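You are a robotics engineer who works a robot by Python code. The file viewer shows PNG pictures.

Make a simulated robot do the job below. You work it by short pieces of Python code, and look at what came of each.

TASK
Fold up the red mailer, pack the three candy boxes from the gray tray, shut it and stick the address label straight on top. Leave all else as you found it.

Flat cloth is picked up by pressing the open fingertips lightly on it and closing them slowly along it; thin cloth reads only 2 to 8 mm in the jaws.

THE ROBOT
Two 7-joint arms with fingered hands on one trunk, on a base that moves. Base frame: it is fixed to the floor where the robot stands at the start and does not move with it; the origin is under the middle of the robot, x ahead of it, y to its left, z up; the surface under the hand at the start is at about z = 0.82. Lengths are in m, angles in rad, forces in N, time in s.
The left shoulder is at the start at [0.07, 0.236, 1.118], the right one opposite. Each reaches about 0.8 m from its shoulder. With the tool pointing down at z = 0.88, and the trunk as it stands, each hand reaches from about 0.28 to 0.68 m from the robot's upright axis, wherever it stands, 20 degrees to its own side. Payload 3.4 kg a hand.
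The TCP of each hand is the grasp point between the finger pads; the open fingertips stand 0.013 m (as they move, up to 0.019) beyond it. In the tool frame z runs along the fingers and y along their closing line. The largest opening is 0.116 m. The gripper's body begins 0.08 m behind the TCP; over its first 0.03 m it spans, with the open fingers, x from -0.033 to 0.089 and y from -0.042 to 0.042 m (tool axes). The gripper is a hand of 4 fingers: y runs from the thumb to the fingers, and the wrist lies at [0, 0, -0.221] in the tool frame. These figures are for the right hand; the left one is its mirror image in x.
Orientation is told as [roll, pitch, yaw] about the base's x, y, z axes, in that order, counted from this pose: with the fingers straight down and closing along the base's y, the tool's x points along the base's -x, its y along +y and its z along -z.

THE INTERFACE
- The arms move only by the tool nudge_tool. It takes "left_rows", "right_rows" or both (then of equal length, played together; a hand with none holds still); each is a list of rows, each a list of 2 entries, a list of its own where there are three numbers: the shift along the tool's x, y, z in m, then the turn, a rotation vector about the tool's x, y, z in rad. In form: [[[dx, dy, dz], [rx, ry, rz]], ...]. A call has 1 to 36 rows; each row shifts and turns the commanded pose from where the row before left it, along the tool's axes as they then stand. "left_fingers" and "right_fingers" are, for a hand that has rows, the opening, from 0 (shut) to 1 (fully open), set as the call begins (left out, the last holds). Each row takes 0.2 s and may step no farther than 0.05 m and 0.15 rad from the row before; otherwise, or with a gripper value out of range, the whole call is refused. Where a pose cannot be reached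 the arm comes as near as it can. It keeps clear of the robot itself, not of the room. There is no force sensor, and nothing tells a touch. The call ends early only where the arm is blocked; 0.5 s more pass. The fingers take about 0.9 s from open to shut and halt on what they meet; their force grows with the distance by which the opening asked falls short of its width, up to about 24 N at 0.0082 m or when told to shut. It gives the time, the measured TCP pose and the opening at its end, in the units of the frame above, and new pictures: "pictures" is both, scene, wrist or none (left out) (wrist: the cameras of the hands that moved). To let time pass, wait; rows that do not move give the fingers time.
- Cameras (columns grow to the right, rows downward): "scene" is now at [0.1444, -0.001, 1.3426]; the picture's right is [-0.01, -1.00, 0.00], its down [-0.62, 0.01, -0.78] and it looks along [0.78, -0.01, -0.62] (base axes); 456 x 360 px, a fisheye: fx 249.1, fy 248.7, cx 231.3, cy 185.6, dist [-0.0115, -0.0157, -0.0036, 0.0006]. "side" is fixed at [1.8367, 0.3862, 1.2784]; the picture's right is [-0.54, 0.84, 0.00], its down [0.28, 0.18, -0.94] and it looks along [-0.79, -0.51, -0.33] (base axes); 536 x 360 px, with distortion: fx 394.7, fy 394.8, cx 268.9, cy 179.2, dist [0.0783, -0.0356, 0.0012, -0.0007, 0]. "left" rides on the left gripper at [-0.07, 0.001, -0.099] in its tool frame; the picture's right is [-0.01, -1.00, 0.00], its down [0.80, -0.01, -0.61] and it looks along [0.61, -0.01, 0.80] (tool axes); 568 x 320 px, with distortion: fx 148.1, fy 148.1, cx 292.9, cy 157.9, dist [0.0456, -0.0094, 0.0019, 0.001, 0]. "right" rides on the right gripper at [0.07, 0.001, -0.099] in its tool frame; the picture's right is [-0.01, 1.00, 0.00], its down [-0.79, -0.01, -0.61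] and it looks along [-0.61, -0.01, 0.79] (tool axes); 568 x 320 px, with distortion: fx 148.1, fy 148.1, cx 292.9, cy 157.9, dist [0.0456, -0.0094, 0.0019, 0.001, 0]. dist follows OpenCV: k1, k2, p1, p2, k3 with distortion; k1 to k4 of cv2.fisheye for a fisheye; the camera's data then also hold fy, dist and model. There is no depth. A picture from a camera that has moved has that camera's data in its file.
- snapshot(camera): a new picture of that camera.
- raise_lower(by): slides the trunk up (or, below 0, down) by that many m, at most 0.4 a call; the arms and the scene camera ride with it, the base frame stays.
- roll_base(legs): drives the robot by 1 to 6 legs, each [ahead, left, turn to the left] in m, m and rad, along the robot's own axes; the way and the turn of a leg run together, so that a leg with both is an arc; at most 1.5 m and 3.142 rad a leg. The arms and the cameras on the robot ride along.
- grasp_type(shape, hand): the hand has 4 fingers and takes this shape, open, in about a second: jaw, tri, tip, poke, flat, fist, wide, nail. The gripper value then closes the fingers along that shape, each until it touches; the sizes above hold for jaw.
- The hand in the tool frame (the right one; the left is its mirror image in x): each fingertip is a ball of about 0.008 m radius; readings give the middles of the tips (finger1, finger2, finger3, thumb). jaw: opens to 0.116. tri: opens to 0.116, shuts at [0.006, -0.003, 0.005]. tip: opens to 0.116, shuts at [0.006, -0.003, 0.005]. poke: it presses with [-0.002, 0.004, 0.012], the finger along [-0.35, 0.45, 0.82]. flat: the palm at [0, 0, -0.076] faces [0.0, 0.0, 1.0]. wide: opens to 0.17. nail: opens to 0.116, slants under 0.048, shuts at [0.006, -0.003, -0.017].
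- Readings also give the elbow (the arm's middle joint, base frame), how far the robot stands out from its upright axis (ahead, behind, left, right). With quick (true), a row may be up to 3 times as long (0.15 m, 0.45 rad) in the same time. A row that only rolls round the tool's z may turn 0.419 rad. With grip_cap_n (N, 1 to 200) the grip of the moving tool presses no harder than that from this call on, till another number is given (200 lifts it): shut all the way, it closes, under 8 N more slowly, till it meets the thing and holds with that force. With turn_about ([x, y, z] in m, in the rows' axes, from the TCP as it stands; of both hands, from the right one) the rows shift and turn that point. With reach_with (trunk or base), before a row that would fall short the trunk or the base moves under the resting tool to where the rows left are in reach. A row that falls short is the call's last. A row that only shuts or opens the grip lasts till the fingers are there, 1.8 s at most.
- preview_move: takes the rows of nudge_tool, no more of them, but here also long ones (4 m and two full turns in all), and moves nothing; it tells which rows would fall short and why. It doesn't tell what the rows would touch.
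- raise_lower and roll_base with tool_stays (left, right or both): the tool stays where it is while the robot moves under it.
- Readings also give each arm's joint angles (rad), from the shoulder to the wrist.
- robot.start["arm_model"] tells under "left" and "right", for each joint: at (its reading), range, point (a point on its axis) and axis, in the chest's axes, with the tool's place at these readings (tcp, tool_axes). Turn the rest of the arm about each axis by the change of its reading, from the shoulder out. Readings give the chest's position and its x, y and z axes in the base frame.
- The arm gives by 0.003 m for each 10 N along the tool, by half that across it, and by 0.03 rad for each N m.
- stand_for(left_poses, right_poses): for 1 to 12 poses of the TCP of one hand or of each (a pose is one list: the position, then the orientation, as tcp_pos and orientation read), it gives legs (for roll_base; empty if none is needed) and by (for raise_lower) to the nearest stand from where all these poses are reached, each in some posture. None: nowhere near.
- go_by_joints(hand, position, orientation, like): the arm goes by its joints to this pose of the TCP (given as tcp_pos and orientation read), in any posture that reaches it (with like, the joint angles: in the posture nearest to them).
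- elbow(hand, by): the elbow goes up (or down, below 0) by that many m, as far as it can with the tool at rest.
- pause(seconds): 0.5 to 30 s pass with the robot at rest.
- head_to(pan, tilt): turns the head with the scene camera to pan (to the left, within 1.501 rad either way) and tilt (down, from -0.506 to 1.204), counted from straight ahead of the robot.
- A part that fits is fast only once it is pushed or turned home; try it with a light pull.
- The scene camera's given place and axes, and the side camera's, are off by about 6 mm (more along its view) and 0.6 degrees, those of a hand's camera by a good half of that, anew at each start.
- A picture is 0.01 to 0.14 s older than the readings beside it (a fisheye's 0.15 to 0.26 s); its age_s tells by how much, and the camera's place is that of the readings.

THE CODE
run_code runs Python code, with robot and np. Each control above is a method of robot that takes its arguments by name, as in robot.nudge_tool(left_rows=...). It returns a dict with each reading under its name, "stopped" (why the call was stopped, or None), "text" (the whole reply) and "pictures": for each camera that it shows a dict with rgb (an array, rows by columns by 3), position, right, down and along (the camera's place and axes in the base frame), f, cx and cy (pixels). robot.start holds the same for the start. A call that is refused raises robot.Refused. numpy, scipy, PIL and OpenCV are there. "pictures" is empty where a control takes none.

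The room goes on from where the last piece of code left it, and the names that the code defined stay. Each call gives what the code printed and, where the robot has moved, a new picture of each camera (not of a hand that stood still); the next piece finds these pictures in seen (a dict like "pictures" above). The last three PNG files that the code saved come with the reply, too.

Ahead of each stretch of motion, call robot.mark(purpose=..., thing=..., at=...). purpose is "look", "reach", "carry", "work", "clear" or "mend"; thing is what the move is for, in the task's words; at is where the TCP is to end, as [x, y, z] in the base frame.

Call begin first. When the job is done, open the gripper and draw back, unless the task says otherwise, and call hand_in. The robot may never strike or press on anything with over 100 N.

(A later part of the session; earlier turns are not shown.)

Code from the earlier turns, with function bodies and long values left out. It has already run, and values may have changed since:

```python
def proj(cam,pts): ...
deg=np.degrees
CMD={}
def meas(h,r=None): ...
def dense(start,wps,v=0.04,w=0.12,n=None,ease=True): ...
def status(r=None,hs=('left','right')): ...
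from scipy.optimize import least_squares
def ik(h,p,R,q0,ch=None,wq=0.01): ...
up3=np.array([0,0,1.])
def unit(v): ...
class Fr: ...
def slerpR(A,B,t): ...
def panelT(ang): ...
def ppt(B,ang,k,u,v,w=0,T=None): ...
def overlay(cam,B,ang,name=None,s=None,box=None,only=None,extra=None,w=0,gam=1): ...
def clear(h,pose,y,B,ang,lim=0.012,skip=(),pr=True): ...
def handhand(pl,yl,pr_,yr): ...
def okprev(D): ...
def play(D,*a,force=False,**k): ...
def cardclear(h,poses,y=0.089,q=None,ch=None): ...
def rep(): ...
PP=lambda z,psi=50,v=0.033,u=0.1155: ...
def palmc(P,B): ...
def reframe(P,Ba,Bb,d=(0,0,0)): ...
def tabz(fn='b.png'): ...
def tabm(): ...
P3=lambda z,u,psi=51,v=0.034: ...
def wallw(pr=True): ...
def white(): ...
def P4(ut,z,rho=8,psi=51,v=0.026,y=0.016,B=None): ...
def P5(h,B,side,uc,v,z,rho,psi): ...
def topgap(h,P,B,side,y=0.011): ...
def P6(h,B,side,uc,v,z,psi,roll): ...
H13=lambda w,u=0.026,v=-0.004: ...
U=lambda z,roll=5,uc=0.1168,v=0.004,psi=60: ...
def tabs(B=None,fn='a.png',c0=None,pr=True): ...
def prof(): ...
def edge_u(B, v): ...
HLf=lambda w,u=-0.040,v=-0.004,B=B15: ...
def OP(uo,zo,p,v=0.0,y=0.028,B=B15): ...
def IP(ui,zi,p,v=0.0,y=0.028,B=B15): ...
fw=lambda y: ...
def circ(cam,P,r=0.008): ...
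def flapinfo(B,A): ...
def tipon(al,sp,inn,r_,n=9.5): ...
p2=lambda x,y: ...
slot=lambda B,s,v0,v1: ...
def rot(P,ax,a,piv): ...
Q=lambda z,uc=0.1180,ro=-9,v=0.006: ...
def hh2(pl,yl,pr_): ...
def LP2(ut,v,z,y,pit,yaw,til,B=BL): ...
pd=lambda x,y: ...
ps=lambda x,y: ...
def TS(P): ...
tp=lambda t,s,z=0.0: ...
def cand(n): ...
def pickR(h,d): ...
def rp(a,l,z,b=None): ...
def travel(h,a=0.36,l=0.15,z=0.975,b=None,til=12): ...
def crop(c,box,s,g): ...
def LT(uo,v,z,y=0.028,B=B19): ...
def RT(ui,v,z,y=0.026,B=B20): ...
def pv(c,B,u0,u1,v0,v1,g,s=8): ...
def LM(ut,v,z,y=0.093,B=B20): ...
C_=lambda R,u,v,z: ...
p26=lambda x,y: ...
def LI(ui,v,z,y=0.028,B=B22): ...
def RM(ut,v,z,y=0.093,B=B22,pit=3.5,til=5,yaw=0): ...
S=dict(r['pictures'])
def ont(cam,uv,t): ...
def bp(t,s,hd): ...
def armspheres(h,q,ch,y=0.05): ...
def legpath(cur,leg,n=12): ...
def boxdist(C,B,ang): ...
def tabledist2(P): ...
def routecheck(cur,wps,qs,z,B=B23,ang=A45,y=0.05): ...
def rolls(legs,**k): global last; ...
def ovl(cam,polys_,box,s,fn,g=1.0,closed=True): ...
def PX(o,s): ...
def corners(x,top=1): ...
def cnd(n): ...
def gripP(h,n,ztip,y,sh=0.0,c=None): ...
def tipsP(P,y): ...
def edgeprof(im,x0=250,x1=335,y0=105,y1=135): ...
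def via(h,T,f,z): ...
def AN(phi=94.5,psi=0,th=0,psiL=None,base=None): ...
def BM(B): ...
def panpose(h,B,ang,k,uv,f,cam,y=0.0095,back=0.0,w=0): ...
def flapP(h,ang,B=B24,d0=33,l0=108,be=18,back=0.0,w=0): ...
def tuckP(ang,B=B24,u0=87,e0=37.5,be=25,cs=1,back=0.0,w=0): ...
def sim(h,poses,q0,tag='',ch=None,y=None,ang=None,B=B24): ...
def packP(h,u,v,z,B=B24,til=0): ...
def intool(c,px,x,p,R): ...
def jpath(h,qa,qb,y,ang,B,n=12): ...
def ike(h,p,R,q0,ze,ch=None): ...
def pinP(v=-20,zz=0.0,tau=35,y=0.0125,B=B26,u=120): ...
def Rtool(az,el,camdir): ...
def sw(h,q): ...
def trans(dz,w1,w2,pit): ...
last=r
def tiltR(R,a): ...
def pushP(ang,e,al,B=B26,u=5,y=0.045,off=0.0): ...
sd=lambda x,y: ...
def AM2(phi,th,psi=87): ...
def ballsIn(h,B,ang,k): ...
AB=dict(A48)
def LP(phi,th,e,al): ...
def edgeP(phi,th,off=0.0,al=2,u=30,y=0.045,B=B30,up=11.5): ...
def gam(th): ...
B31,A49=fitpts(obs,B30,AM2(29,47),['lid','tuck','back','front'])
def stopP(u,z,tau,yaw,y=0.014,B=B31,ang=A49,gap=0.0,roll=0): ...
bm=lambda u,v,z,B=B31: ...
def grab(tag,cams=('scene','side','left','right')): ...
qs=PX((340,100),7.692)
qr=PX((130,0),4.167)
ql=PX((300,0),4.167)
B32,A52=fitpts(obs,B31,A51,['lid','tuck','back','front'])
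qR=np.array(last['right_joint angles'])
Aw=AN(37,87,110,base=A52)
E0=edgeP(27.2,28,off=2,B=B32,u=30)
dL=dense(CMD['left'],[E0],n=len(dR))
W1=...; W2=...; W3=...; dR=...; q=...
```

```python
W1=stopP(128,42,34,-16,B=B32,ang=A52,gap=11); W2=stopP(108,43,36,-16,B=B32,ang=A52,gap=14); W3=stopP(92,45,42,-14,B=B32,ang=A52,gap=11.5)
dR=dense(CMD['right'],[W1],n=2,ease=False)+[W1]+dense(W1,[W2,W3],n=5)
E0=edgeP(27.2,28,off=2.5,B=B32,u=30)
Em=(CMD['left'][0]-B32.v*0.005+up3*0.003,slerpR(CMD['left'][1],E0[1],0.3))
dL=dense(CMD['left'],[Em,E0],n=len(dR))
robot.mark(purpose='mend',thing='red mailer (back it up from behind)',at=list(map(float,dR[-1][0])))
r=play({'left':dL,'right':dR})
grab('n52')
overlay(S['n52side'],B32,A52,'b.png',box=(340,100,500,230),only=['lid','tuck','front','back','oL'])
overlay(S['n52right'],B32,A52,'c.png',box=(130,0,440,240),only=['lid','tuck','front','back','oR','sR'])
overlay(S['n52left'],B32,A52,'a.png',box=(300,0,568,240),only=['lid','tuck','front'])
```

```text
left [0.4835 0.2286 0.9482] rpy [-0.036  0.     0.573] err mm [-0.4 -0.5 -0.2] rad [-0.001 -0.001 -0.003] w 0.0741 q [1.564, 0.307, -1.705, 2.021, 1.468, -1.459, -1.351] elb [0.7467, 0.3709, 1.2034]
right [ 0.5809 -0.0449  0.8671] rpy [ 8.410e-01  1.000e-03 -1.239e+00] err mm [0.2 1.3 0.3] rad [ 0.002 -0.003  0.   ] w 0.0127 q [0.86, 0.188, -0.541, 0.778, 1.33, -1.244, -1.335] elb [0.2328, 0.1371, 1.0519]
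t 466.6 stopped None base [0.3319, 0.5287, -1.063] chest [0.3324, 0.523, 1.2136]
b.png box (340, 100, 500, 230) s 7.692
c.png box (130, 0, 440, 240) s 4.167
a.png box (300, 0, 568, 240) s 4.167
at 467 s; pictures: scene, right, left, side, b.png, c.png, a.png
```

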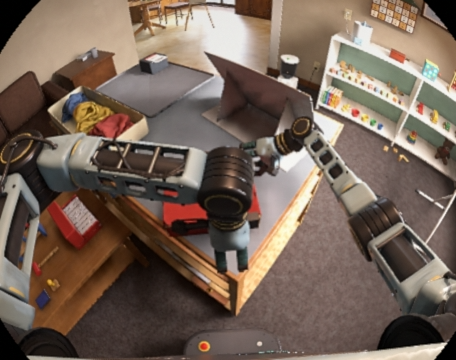

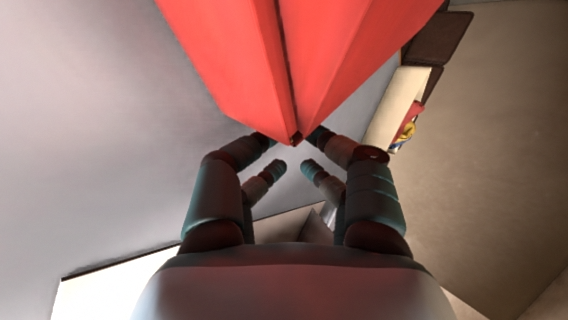

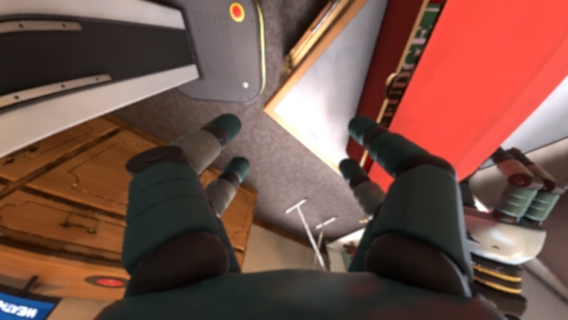

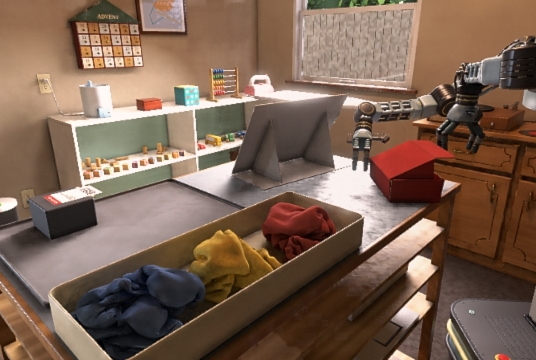

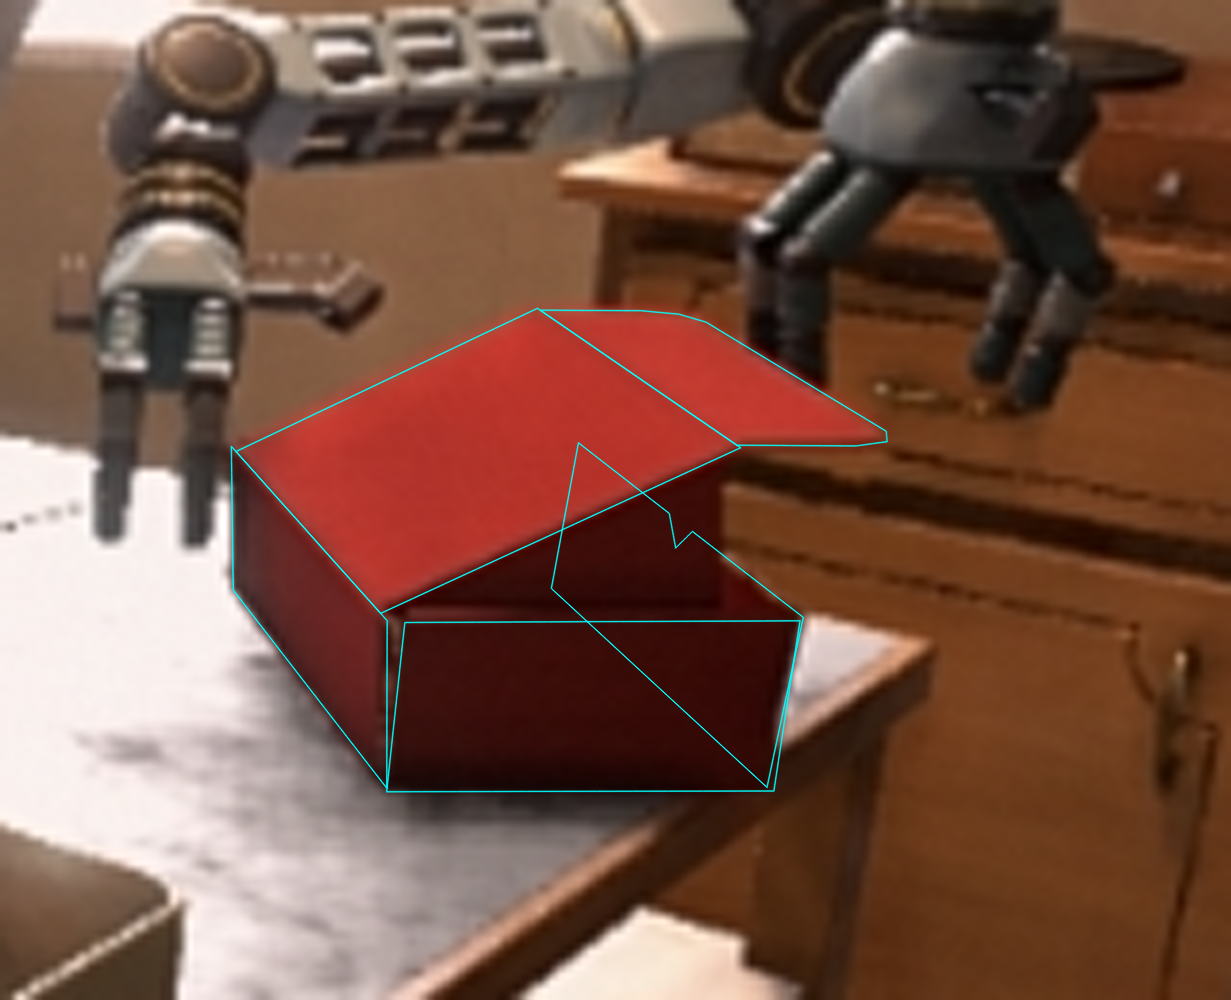

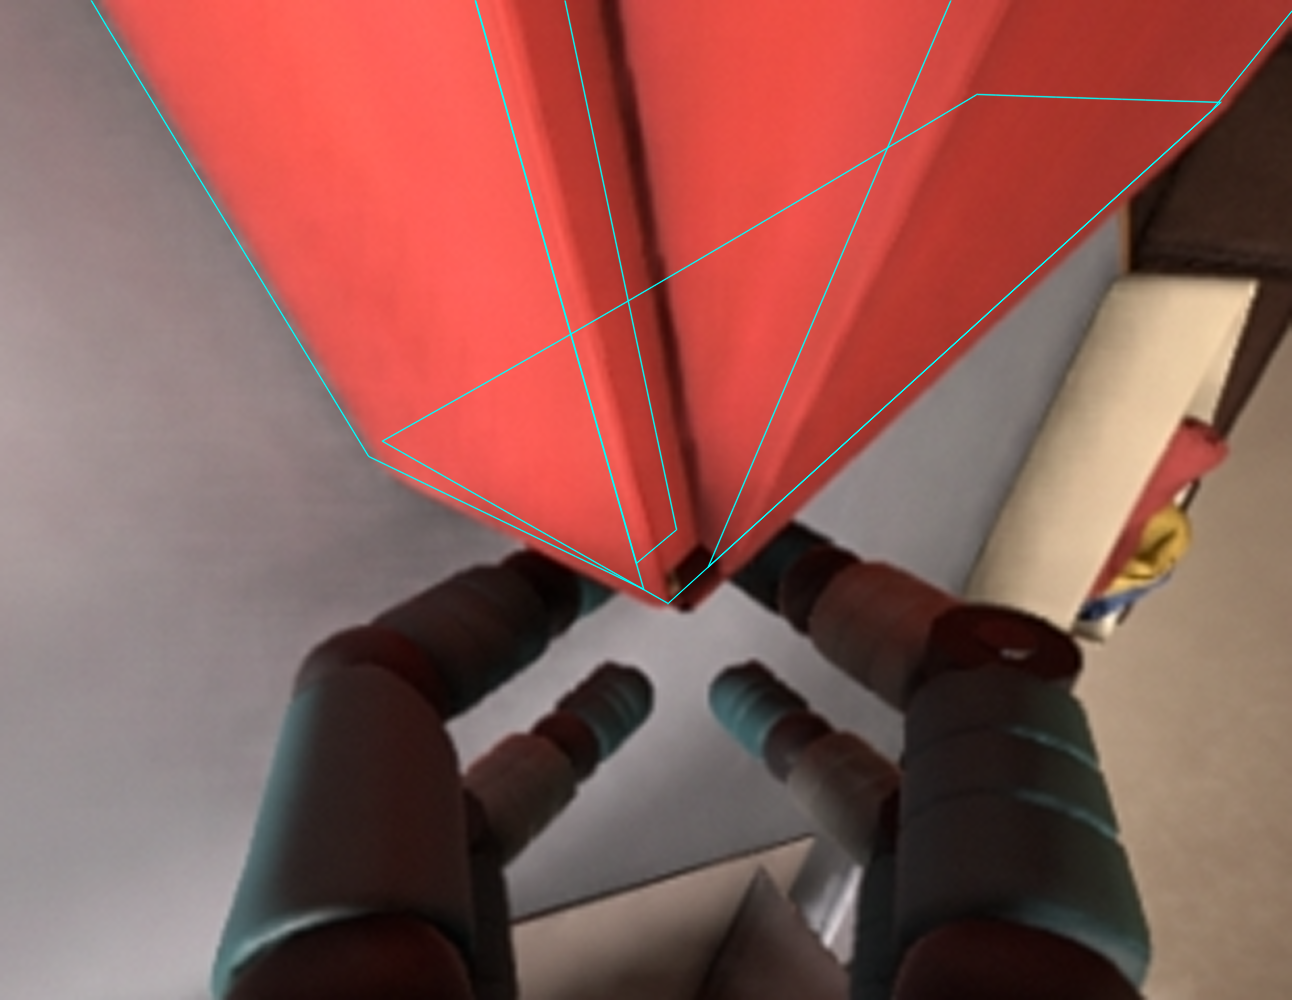

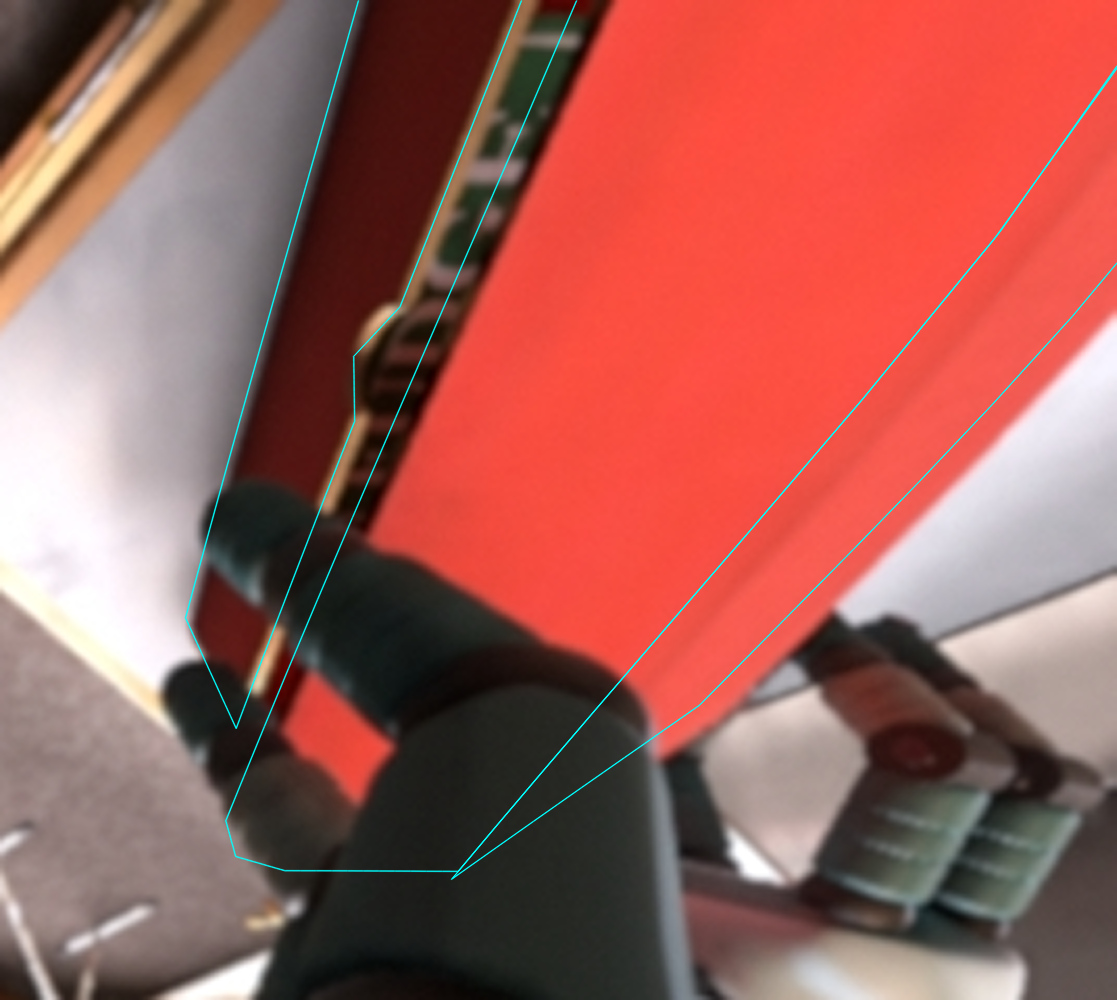

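```python
B33=Fr(B32.c[:2]+B32.v[:2]*0.005,B32.a,B32.c[2])
AB=dict(AB); AB['back']=84.5; AB['front']=86.5
E=lambda el,th,off=-2.5,B=B33,u=30,up=12.5: edgeP(el+gam(th),th,off=off,B=B,u=u,up=up)
wps=[E(18.3,30),E(15.5,55),E(12.5,85)]
dL=dense(CMD['left'],wps,v=0.006)
print(len(dL),[(B33.inv(w[0])*1000).round(1).tolist() for w in wps]); clear('left',dL[-1],0.045,B33,AM2(12.5+gam(85),85),lim=0.02)
robot.mark(purpose='work',thing='red mailer (crease the tuck flap)',at=list(map(float,dL[-1][0])))
r=play({'left':dL}); status()
grab('n53'); A53=AM2(12.5+gam(85),85)
overlay(S['n53side'],B33,A53,'b.png',box=(340,100,500,230),only=['lid','tuck','front','back','oL'])
overlay(S['n53right'],B33,A53,'c.png',box=(130,0,440,240),only=['lid','tuck','front','back','oR','sR'])
overlay(S['n53left'],B33,A53,'a.png',box=(300,0,568,240),only=['lid','tuck','front'])
```

```text
11 [[30.0, -162.8, 121.7], [30.0, -152.9, 108.7], [30.0, -131.0, 93.7]]
   left front: tipb- 16, tipc- 16 | tuck: distb- -3, distc- -3, tipb- 4, tipc- 4
left [0.5074 0.1935 0.9159] rpy [-0.038 -0.001  0.577] err mm [ 0.   0.5 -1.3] rad [-0.002 -0.003  0.001] w 0.0752 q [1.536, 0.3, -1.77, 1.866, 1.436, -1.384, -1.485] elb [0.7492, 0.3702, 1.1944]
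t 469.4 stopped None base [0.3319, 0.5287, -1.063] chest [0.3321, 0.523, 1.2138]
left [0.5074 0.1935 0.9159] rpy [-0.038 -0.001  0.577] err mm [ 0.   0.5 -1.3] rad [-0.002 -0.003  0.001] w 0.0752 q [1.536, 0.3, -1.77, 1.866, 1.436, -1.384, -1.485] elb [0.7492, 0.3702, 1.1944]
right [ 0.5802 -0.0447  0.8656] rpy [ 0.842 -0.005 -1.235] err mm [-0.5  1.5 -1.2] rad [-0.003 -0.006  0.004] w 0.0112 q [0.869, 0.202, -0.579, 0.775, 1.368, -1.232, -1.339] elb [0.2283, 0.1351, 1.0526]
t 469.4 stopped None base [0.3319, 0.5287, -1.063] chest [0.3321, 0.523, 1.2138]
b.png box (340, 100, 500, 230) s 7.692
c.png box (130, 0, 440, 240) s 4.167
a.png box (300, 0, 568, 240) s 4.167
at 469 s; pictures: scene, left, side, b.png, c.png, a.png
```

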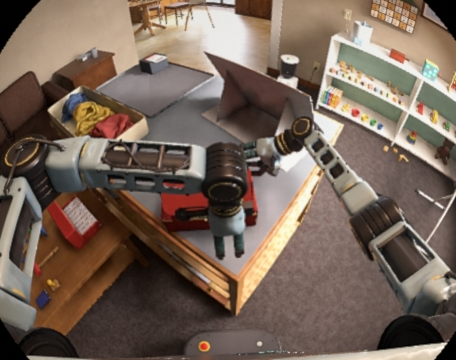

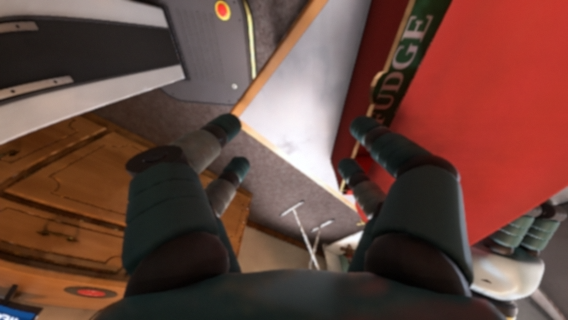

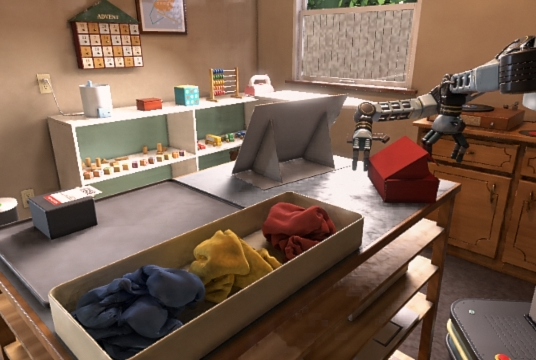

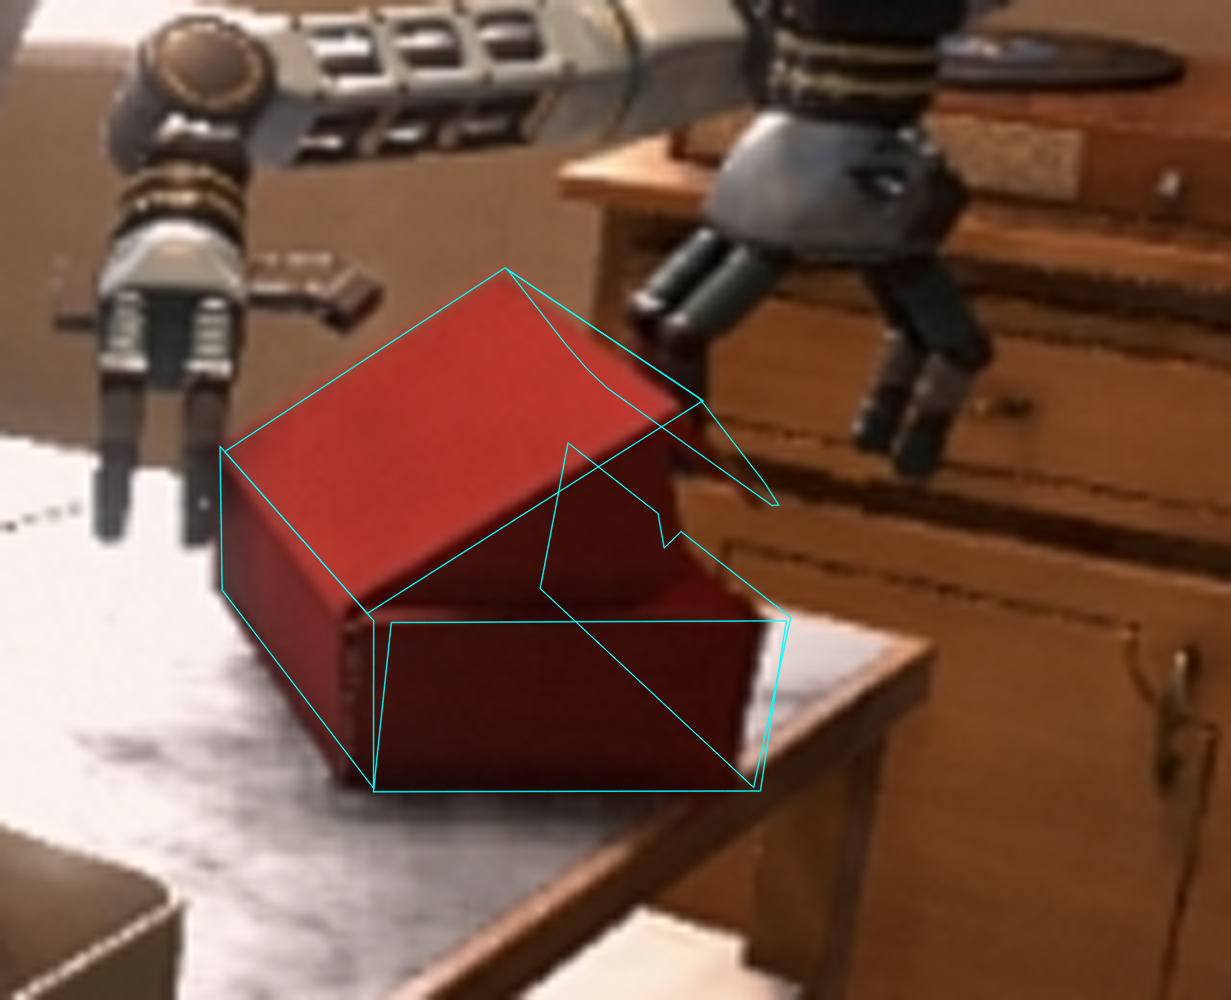

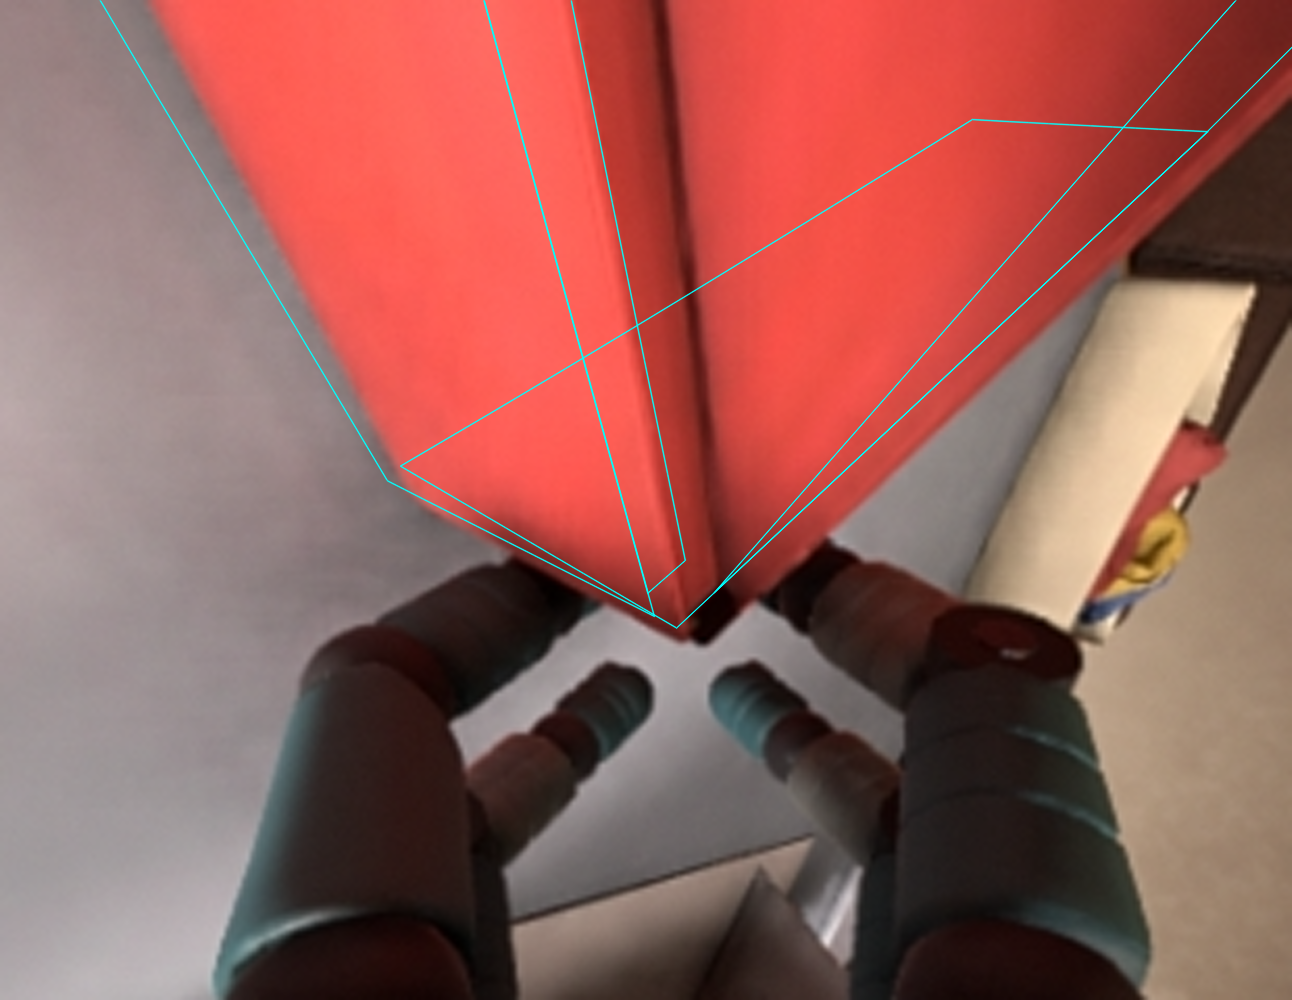

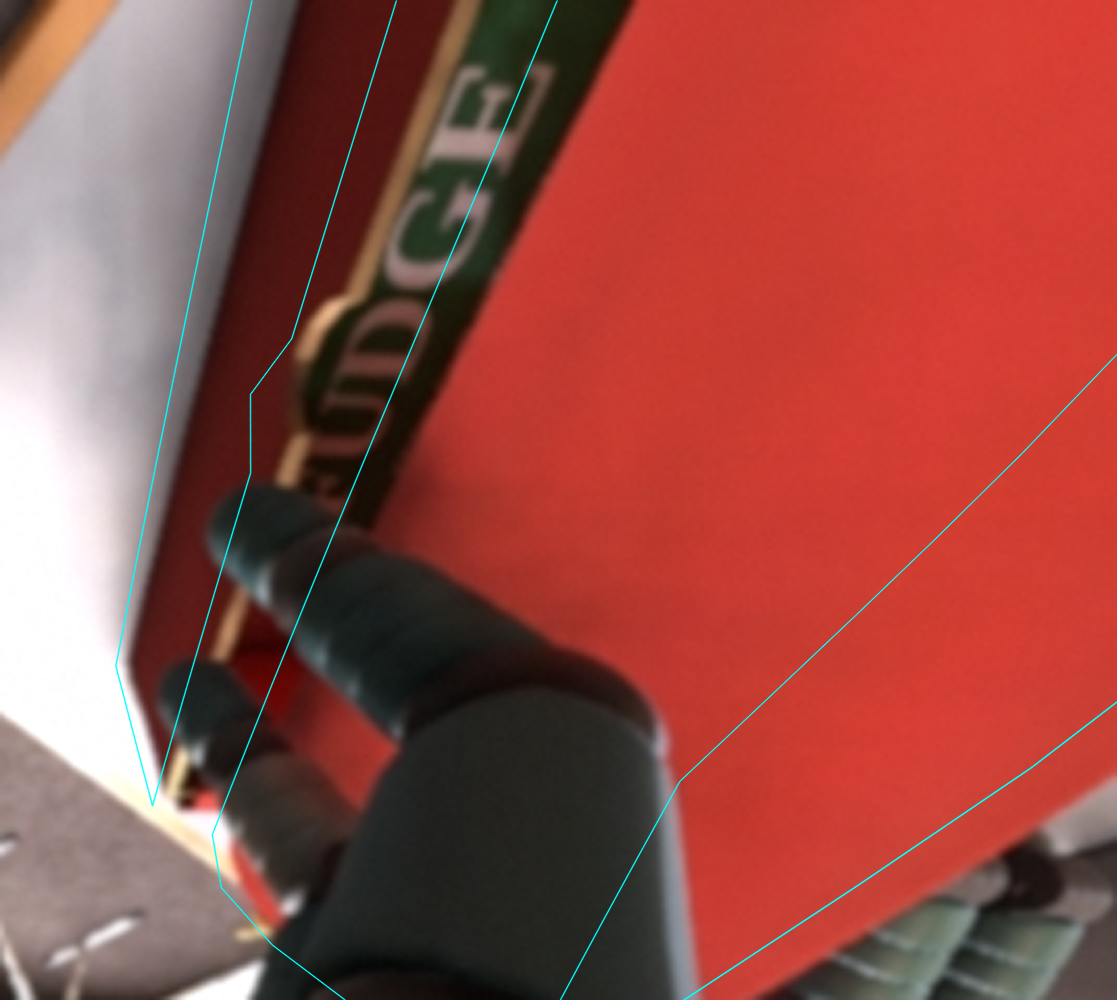

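```python
def fit2(obs,lines,B,ang,free,verbose=True,prior=0.3):
    """lines: (cam,panel,(u0,v0,w),(u1,v1,w),pixel)"""
    def un(x):
        b=Fr(x[:2],x[2],B.c[2]); a=dict(ang); a.update({k:x[3+i]*100 for i,k in enumerate(free)}); return b,a
    x0=np.r_[B.c[:2],B.a,[ang.get(k,0)/100 for k in free]]
    g=np.linspace(0,1,80)[:,None]
    def f(x):
        b,a=un(x); T=panelT(a); o=[proj(c,ppt(b,a,k,*q,T=T))-np.array(px) for c,k,q,px in obs]; l=[]
        for c,k,q0,q1,px in lines:
            P=ppt(b,a,k,*q0,T=T)*(1-g)+ppt(b,a,k,*q1,T=T)*g; uv=proj(c,P); d=np.linalg.norm(uv-px,axis=1); i=min(max(d.argmin(),1),78)
            t=unit(uv[i+1]-uv[i-1]); l.append(t[0]*(px[1]-uv[i][1])-t[1]*(px[0]-uv[i][0]))
        return np.r_[np.concatenate(o),l,(x-x0)*prior]
    s=least_squares(f,x0,x_scale=0.01,diff_step=1e-5); b,a=un(s.x); n=2*len(obs)
    if verbose: print('c',b.c.round(4),'a',round(deg(b.a),2),{k:round(float(a[k]),1) for k in free},'phi',round(180-a['back']-a['lid'],1),'res',s.fun[:n].reshape(-1,2).round(1).tolist(),s.fun[n:n+len(lines)].round(1),'shift',(B.inv(b.c)*1000).round(1),round(deg(b.a-B.a),1))
    return b,a
Cs,Cr,Cl=S['n53side'],S['n53right'],S['n53left']
q4=lambda x,y:qs(x+3,y+4)
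obs=[(Cs,'oL',(-119.1,72.5,-1.5),q4(335,782)),(Cs,'oL',(-119.1,-72.5,-1.5),q4(735,785)),(Cs,'back',(115.6,71.4,-1.5),q4(214,585)),
(Cs,'back',(115.6,139.6,-1.5),q4(214,447)),(Cs,'front',(-115.6,-140,-1.5),q4(765,610)),(Cs,'lid',(-107.4,279.8,-1.5),q4(680,405)),(Cs,'lid',(107.4,279.8,-1.5),q4(503,270)),
(Cr,'oR',(119.1,72.5,-1.5),qr(405,492)),(Cr,'back',(115.6,139.6,-1.5),qr(695,642)),
(Cl,'front',(-12,-140,0),ql(358,298)),(Cl,'front',(12,-140,0),ql(300,437)),(Cl,'front',(115.6,-140,0),ql(172,797)),(Cl,'front',(115.6,-71.4,-1.5),ql(130,660))]
lines=[(Cl,'tuck',(-84,343,-1.5),(84,343,-1.5),ql(635,0)),(Cl,'tuck',(-84,343,-1.5),(84,343,-1.5),ql(400,465)),(Cl,'lid',(-107,279.8,-1.5),(107,279.8,-1.5),ql(1110,780)),(Cl,'lid',(-107,279.8,-1.5),(107,279.8,-1.5),ql(760,995)),
(Cl,'front',(-115,-140,0),(115,-140,0),ql(467,0))]
B34,A54=fit2(obs,lines,B33,A53,['lid','tuck','back','front'])
overlay(Cs,B34,A54,'b.png',box=(340,100,500,230),only=['lid','tuck','front','back','oL'],gam=0.7)
overlay(Cl,B34,A54,'a.png',box=(300,0,568,240),only=['lid','tuck','front'])
print(ballsIn('left',B34,A54,'tuck').tolist()); clear('left',meas('left'),0.045,B34,A54); clear('right',meas('right'),0.014,B34,A54,lim=0.02)
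```

```text
c [0.6116 0.0956 0.8235] a -148.51 {'lid': 58.7, 'tuck': 85.8, 'back': 85.4, 'front': 87.3} phi 35.9 res [[1.3, 1.2], [0.2, 1.2], [-0.9, 0.3], [-0.9, -0.5], [0.3, 1.2], [-0.3, -1.1], [-0.9, -0.9], [-0.5, 1.2], [-0.7, -0.3], [-0.5, -0.6], [0.4, 0.7], [0.5, -1.4], [-1.1, -1.8]] [-0.6  0.9  0.  -0.3  0.1] shift [-4.4  7.4  0. ] -1.5
b.png box (340, 100, 500, 230) s 7.692
a.png box (300, 0, 568, 240) s 4.167
[[20.6, 422.1, -71.8], [57.6, 421.2, -70.9], [55.7, 361.3, -3.8], [18.0, 360.5, -3.6]]
   left tuck: distb- 2, distc- 3, tipb- 9, tipc- 10
   right back: distc- -4, distc+ -1, tipc- -0, tipc+ 2 | lid: distc+ -0, tipc+ 10, proxc+ 19 | eBR: distc- -4, tipc- 6, distc+ 19 | dR: distc+ 12, proxc+ 20 | oR: distc- -3, tipc- 10 | sR: distc+ 19 | iR: distc- 4, tipc- 9, distc+ 19
at 469 s; pictures: b.png, a.png
```

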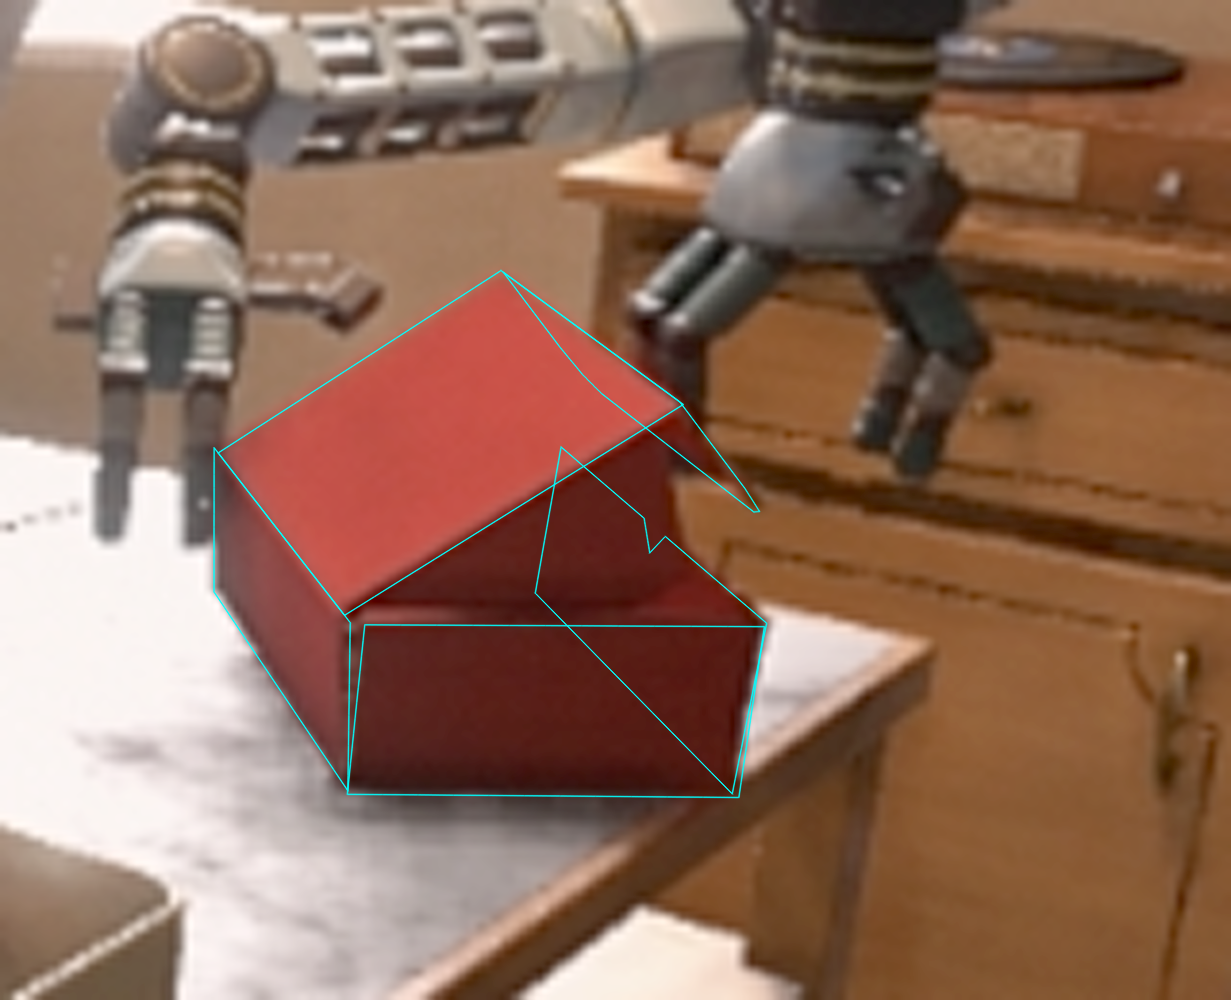

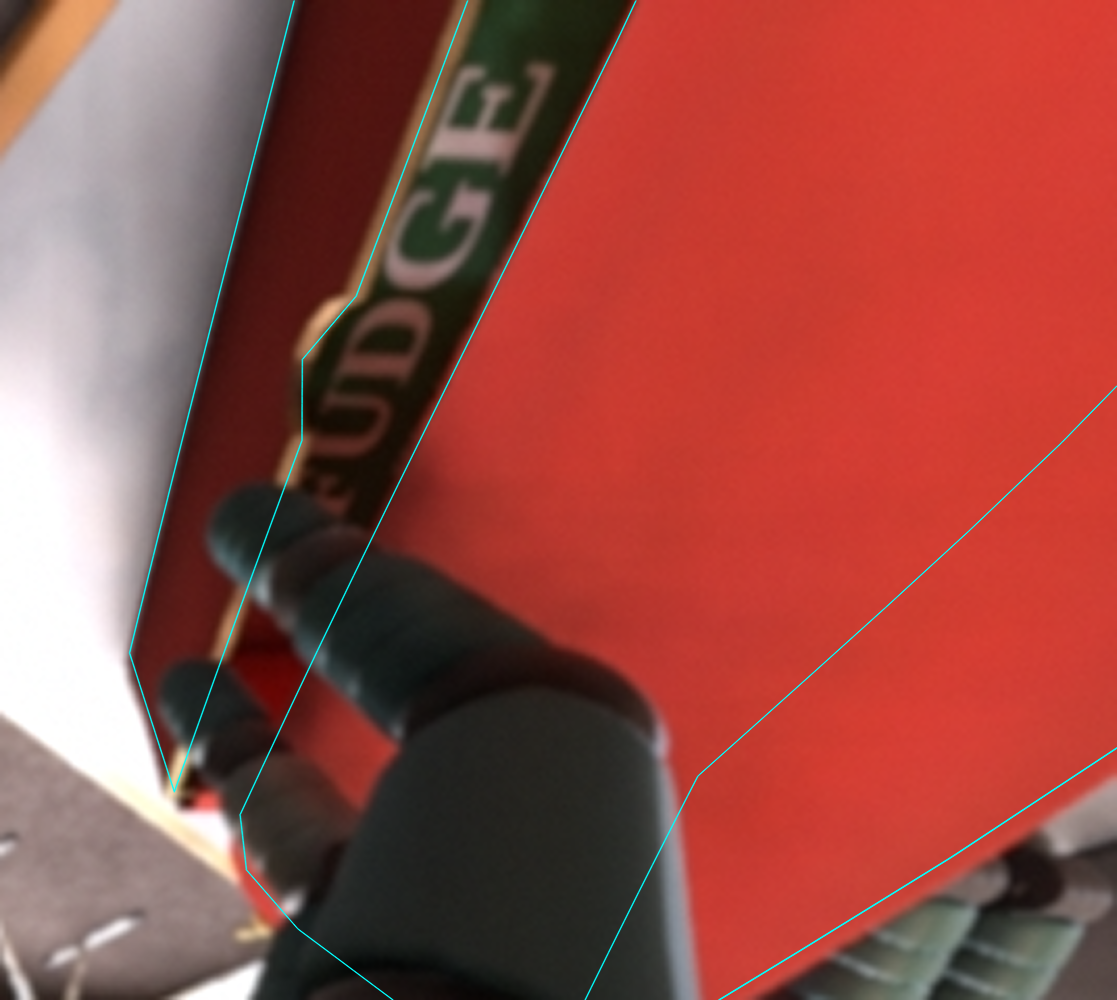

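```python
AB['back']=85.0; AB['front']=87.0
cur=B34.inv(CMD['left'][0])*1000; print(cur.round(1),(B34.inv(E(13,84,off=0.5,B=B34,u=37,up=13)[0])*1000).round(1))
wps=[E(12.2,96,off=0.5,B=B34,u=38,up=13),E(12,108,off=0.5,B=B34,u=38,up=13)]
dL=dense(CMD['left'],wps,v=0.006)
print(len(dL),[(B34.inv(w[0])*1000).round(1).tolist() for w in wps]); clear('left',dL[-1],0.045,B34,AM2(12+gam(108),108),lim=0.02)
robot.mark(purpose='work',thing='red mailer (crease the tuck flap)',at=list(map(float,dL[-1][0])))
r=play({'left':dL}); status()
grab('n54'); A55=AM2(12+gam(108),108)
overlay(S['n54side'],B34,A55,'b.png',box=(340,100,500,230),only=['lid','tuck','front','back','oL'],gam=0.7)
overlay(S['n54right'],B34,A55,'c.png',box=(130,0,440,240),only=['lid','tuck','front','back','oR','sR'])
overlay(S['n54left'],B34,A55,'a.png',box=(280,0,568,260),only=['lid','tuck','front'])
```

```text
[  38.  -137.4   93.7] [  37.  -135.3   95.4]
6 [[38.0, -124.1, 90.5], [38.0, -111.7, 87.2]]
   left front: tipc- 9, tipb- 9, distc- 16, distb- 16 | lid: proxb- 19, proxc- 19 | tuck: distc- -0, distb- -0, tipc- 7, tipb- 7
left [0.5218 0.1707 0.9092] rpy [-0.037 -0.003  0.552] err mm [ 1.  -0.4 -1.5] rad [-0.    -0.004  0.002] w 0.0739 q [1.52, 0.29, -1.77, 1.768, 1.44, -1.372, -1.597] elb [0.747, 0.3689, 1.1905]
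t 471.3 stopped None base [0.3319, 0.5287, -1.063] chest [0.3322, 0.5229, 1.2139]
left [0.5218 0.1707 0.9092] rpy [-0.037 -0.003  0.552] err mm [ 1.  -0.4 -1.5] rad [-0.    -0.004  0.002] w 0.0739 q [1.52, 0.29, -1.77, 1.768, 1.44, -1.372, -1.597] elb [0.747, 0.3689, 1.1905]
right [ 0.5802 -0.0445  0.8655] rpy [ 0.842 -0.004 -1.235] err mm [-0.5  1.7 -1.3] rad [-0.002 -0.005  0.004] w 0.0112 q [0.867, 0.204, -0.579, 0.777, 1.368, -1.232, -1.337] elb [0.2283, 0.1351, 1.0526]
t 471.3 stopped None base [0.3319, 0.5287, -1.063] chest [0.3322, 0.5229, 1.2139]
b.png box (340, 100, 500, 230) s 7.692
c.png box (130, 0, 440, 240) s 4.167
a.png box (280, 0, 568, 260) s 3.846
at 471 s; pictures: scene, left, side, b.png, c.png, a.png
```

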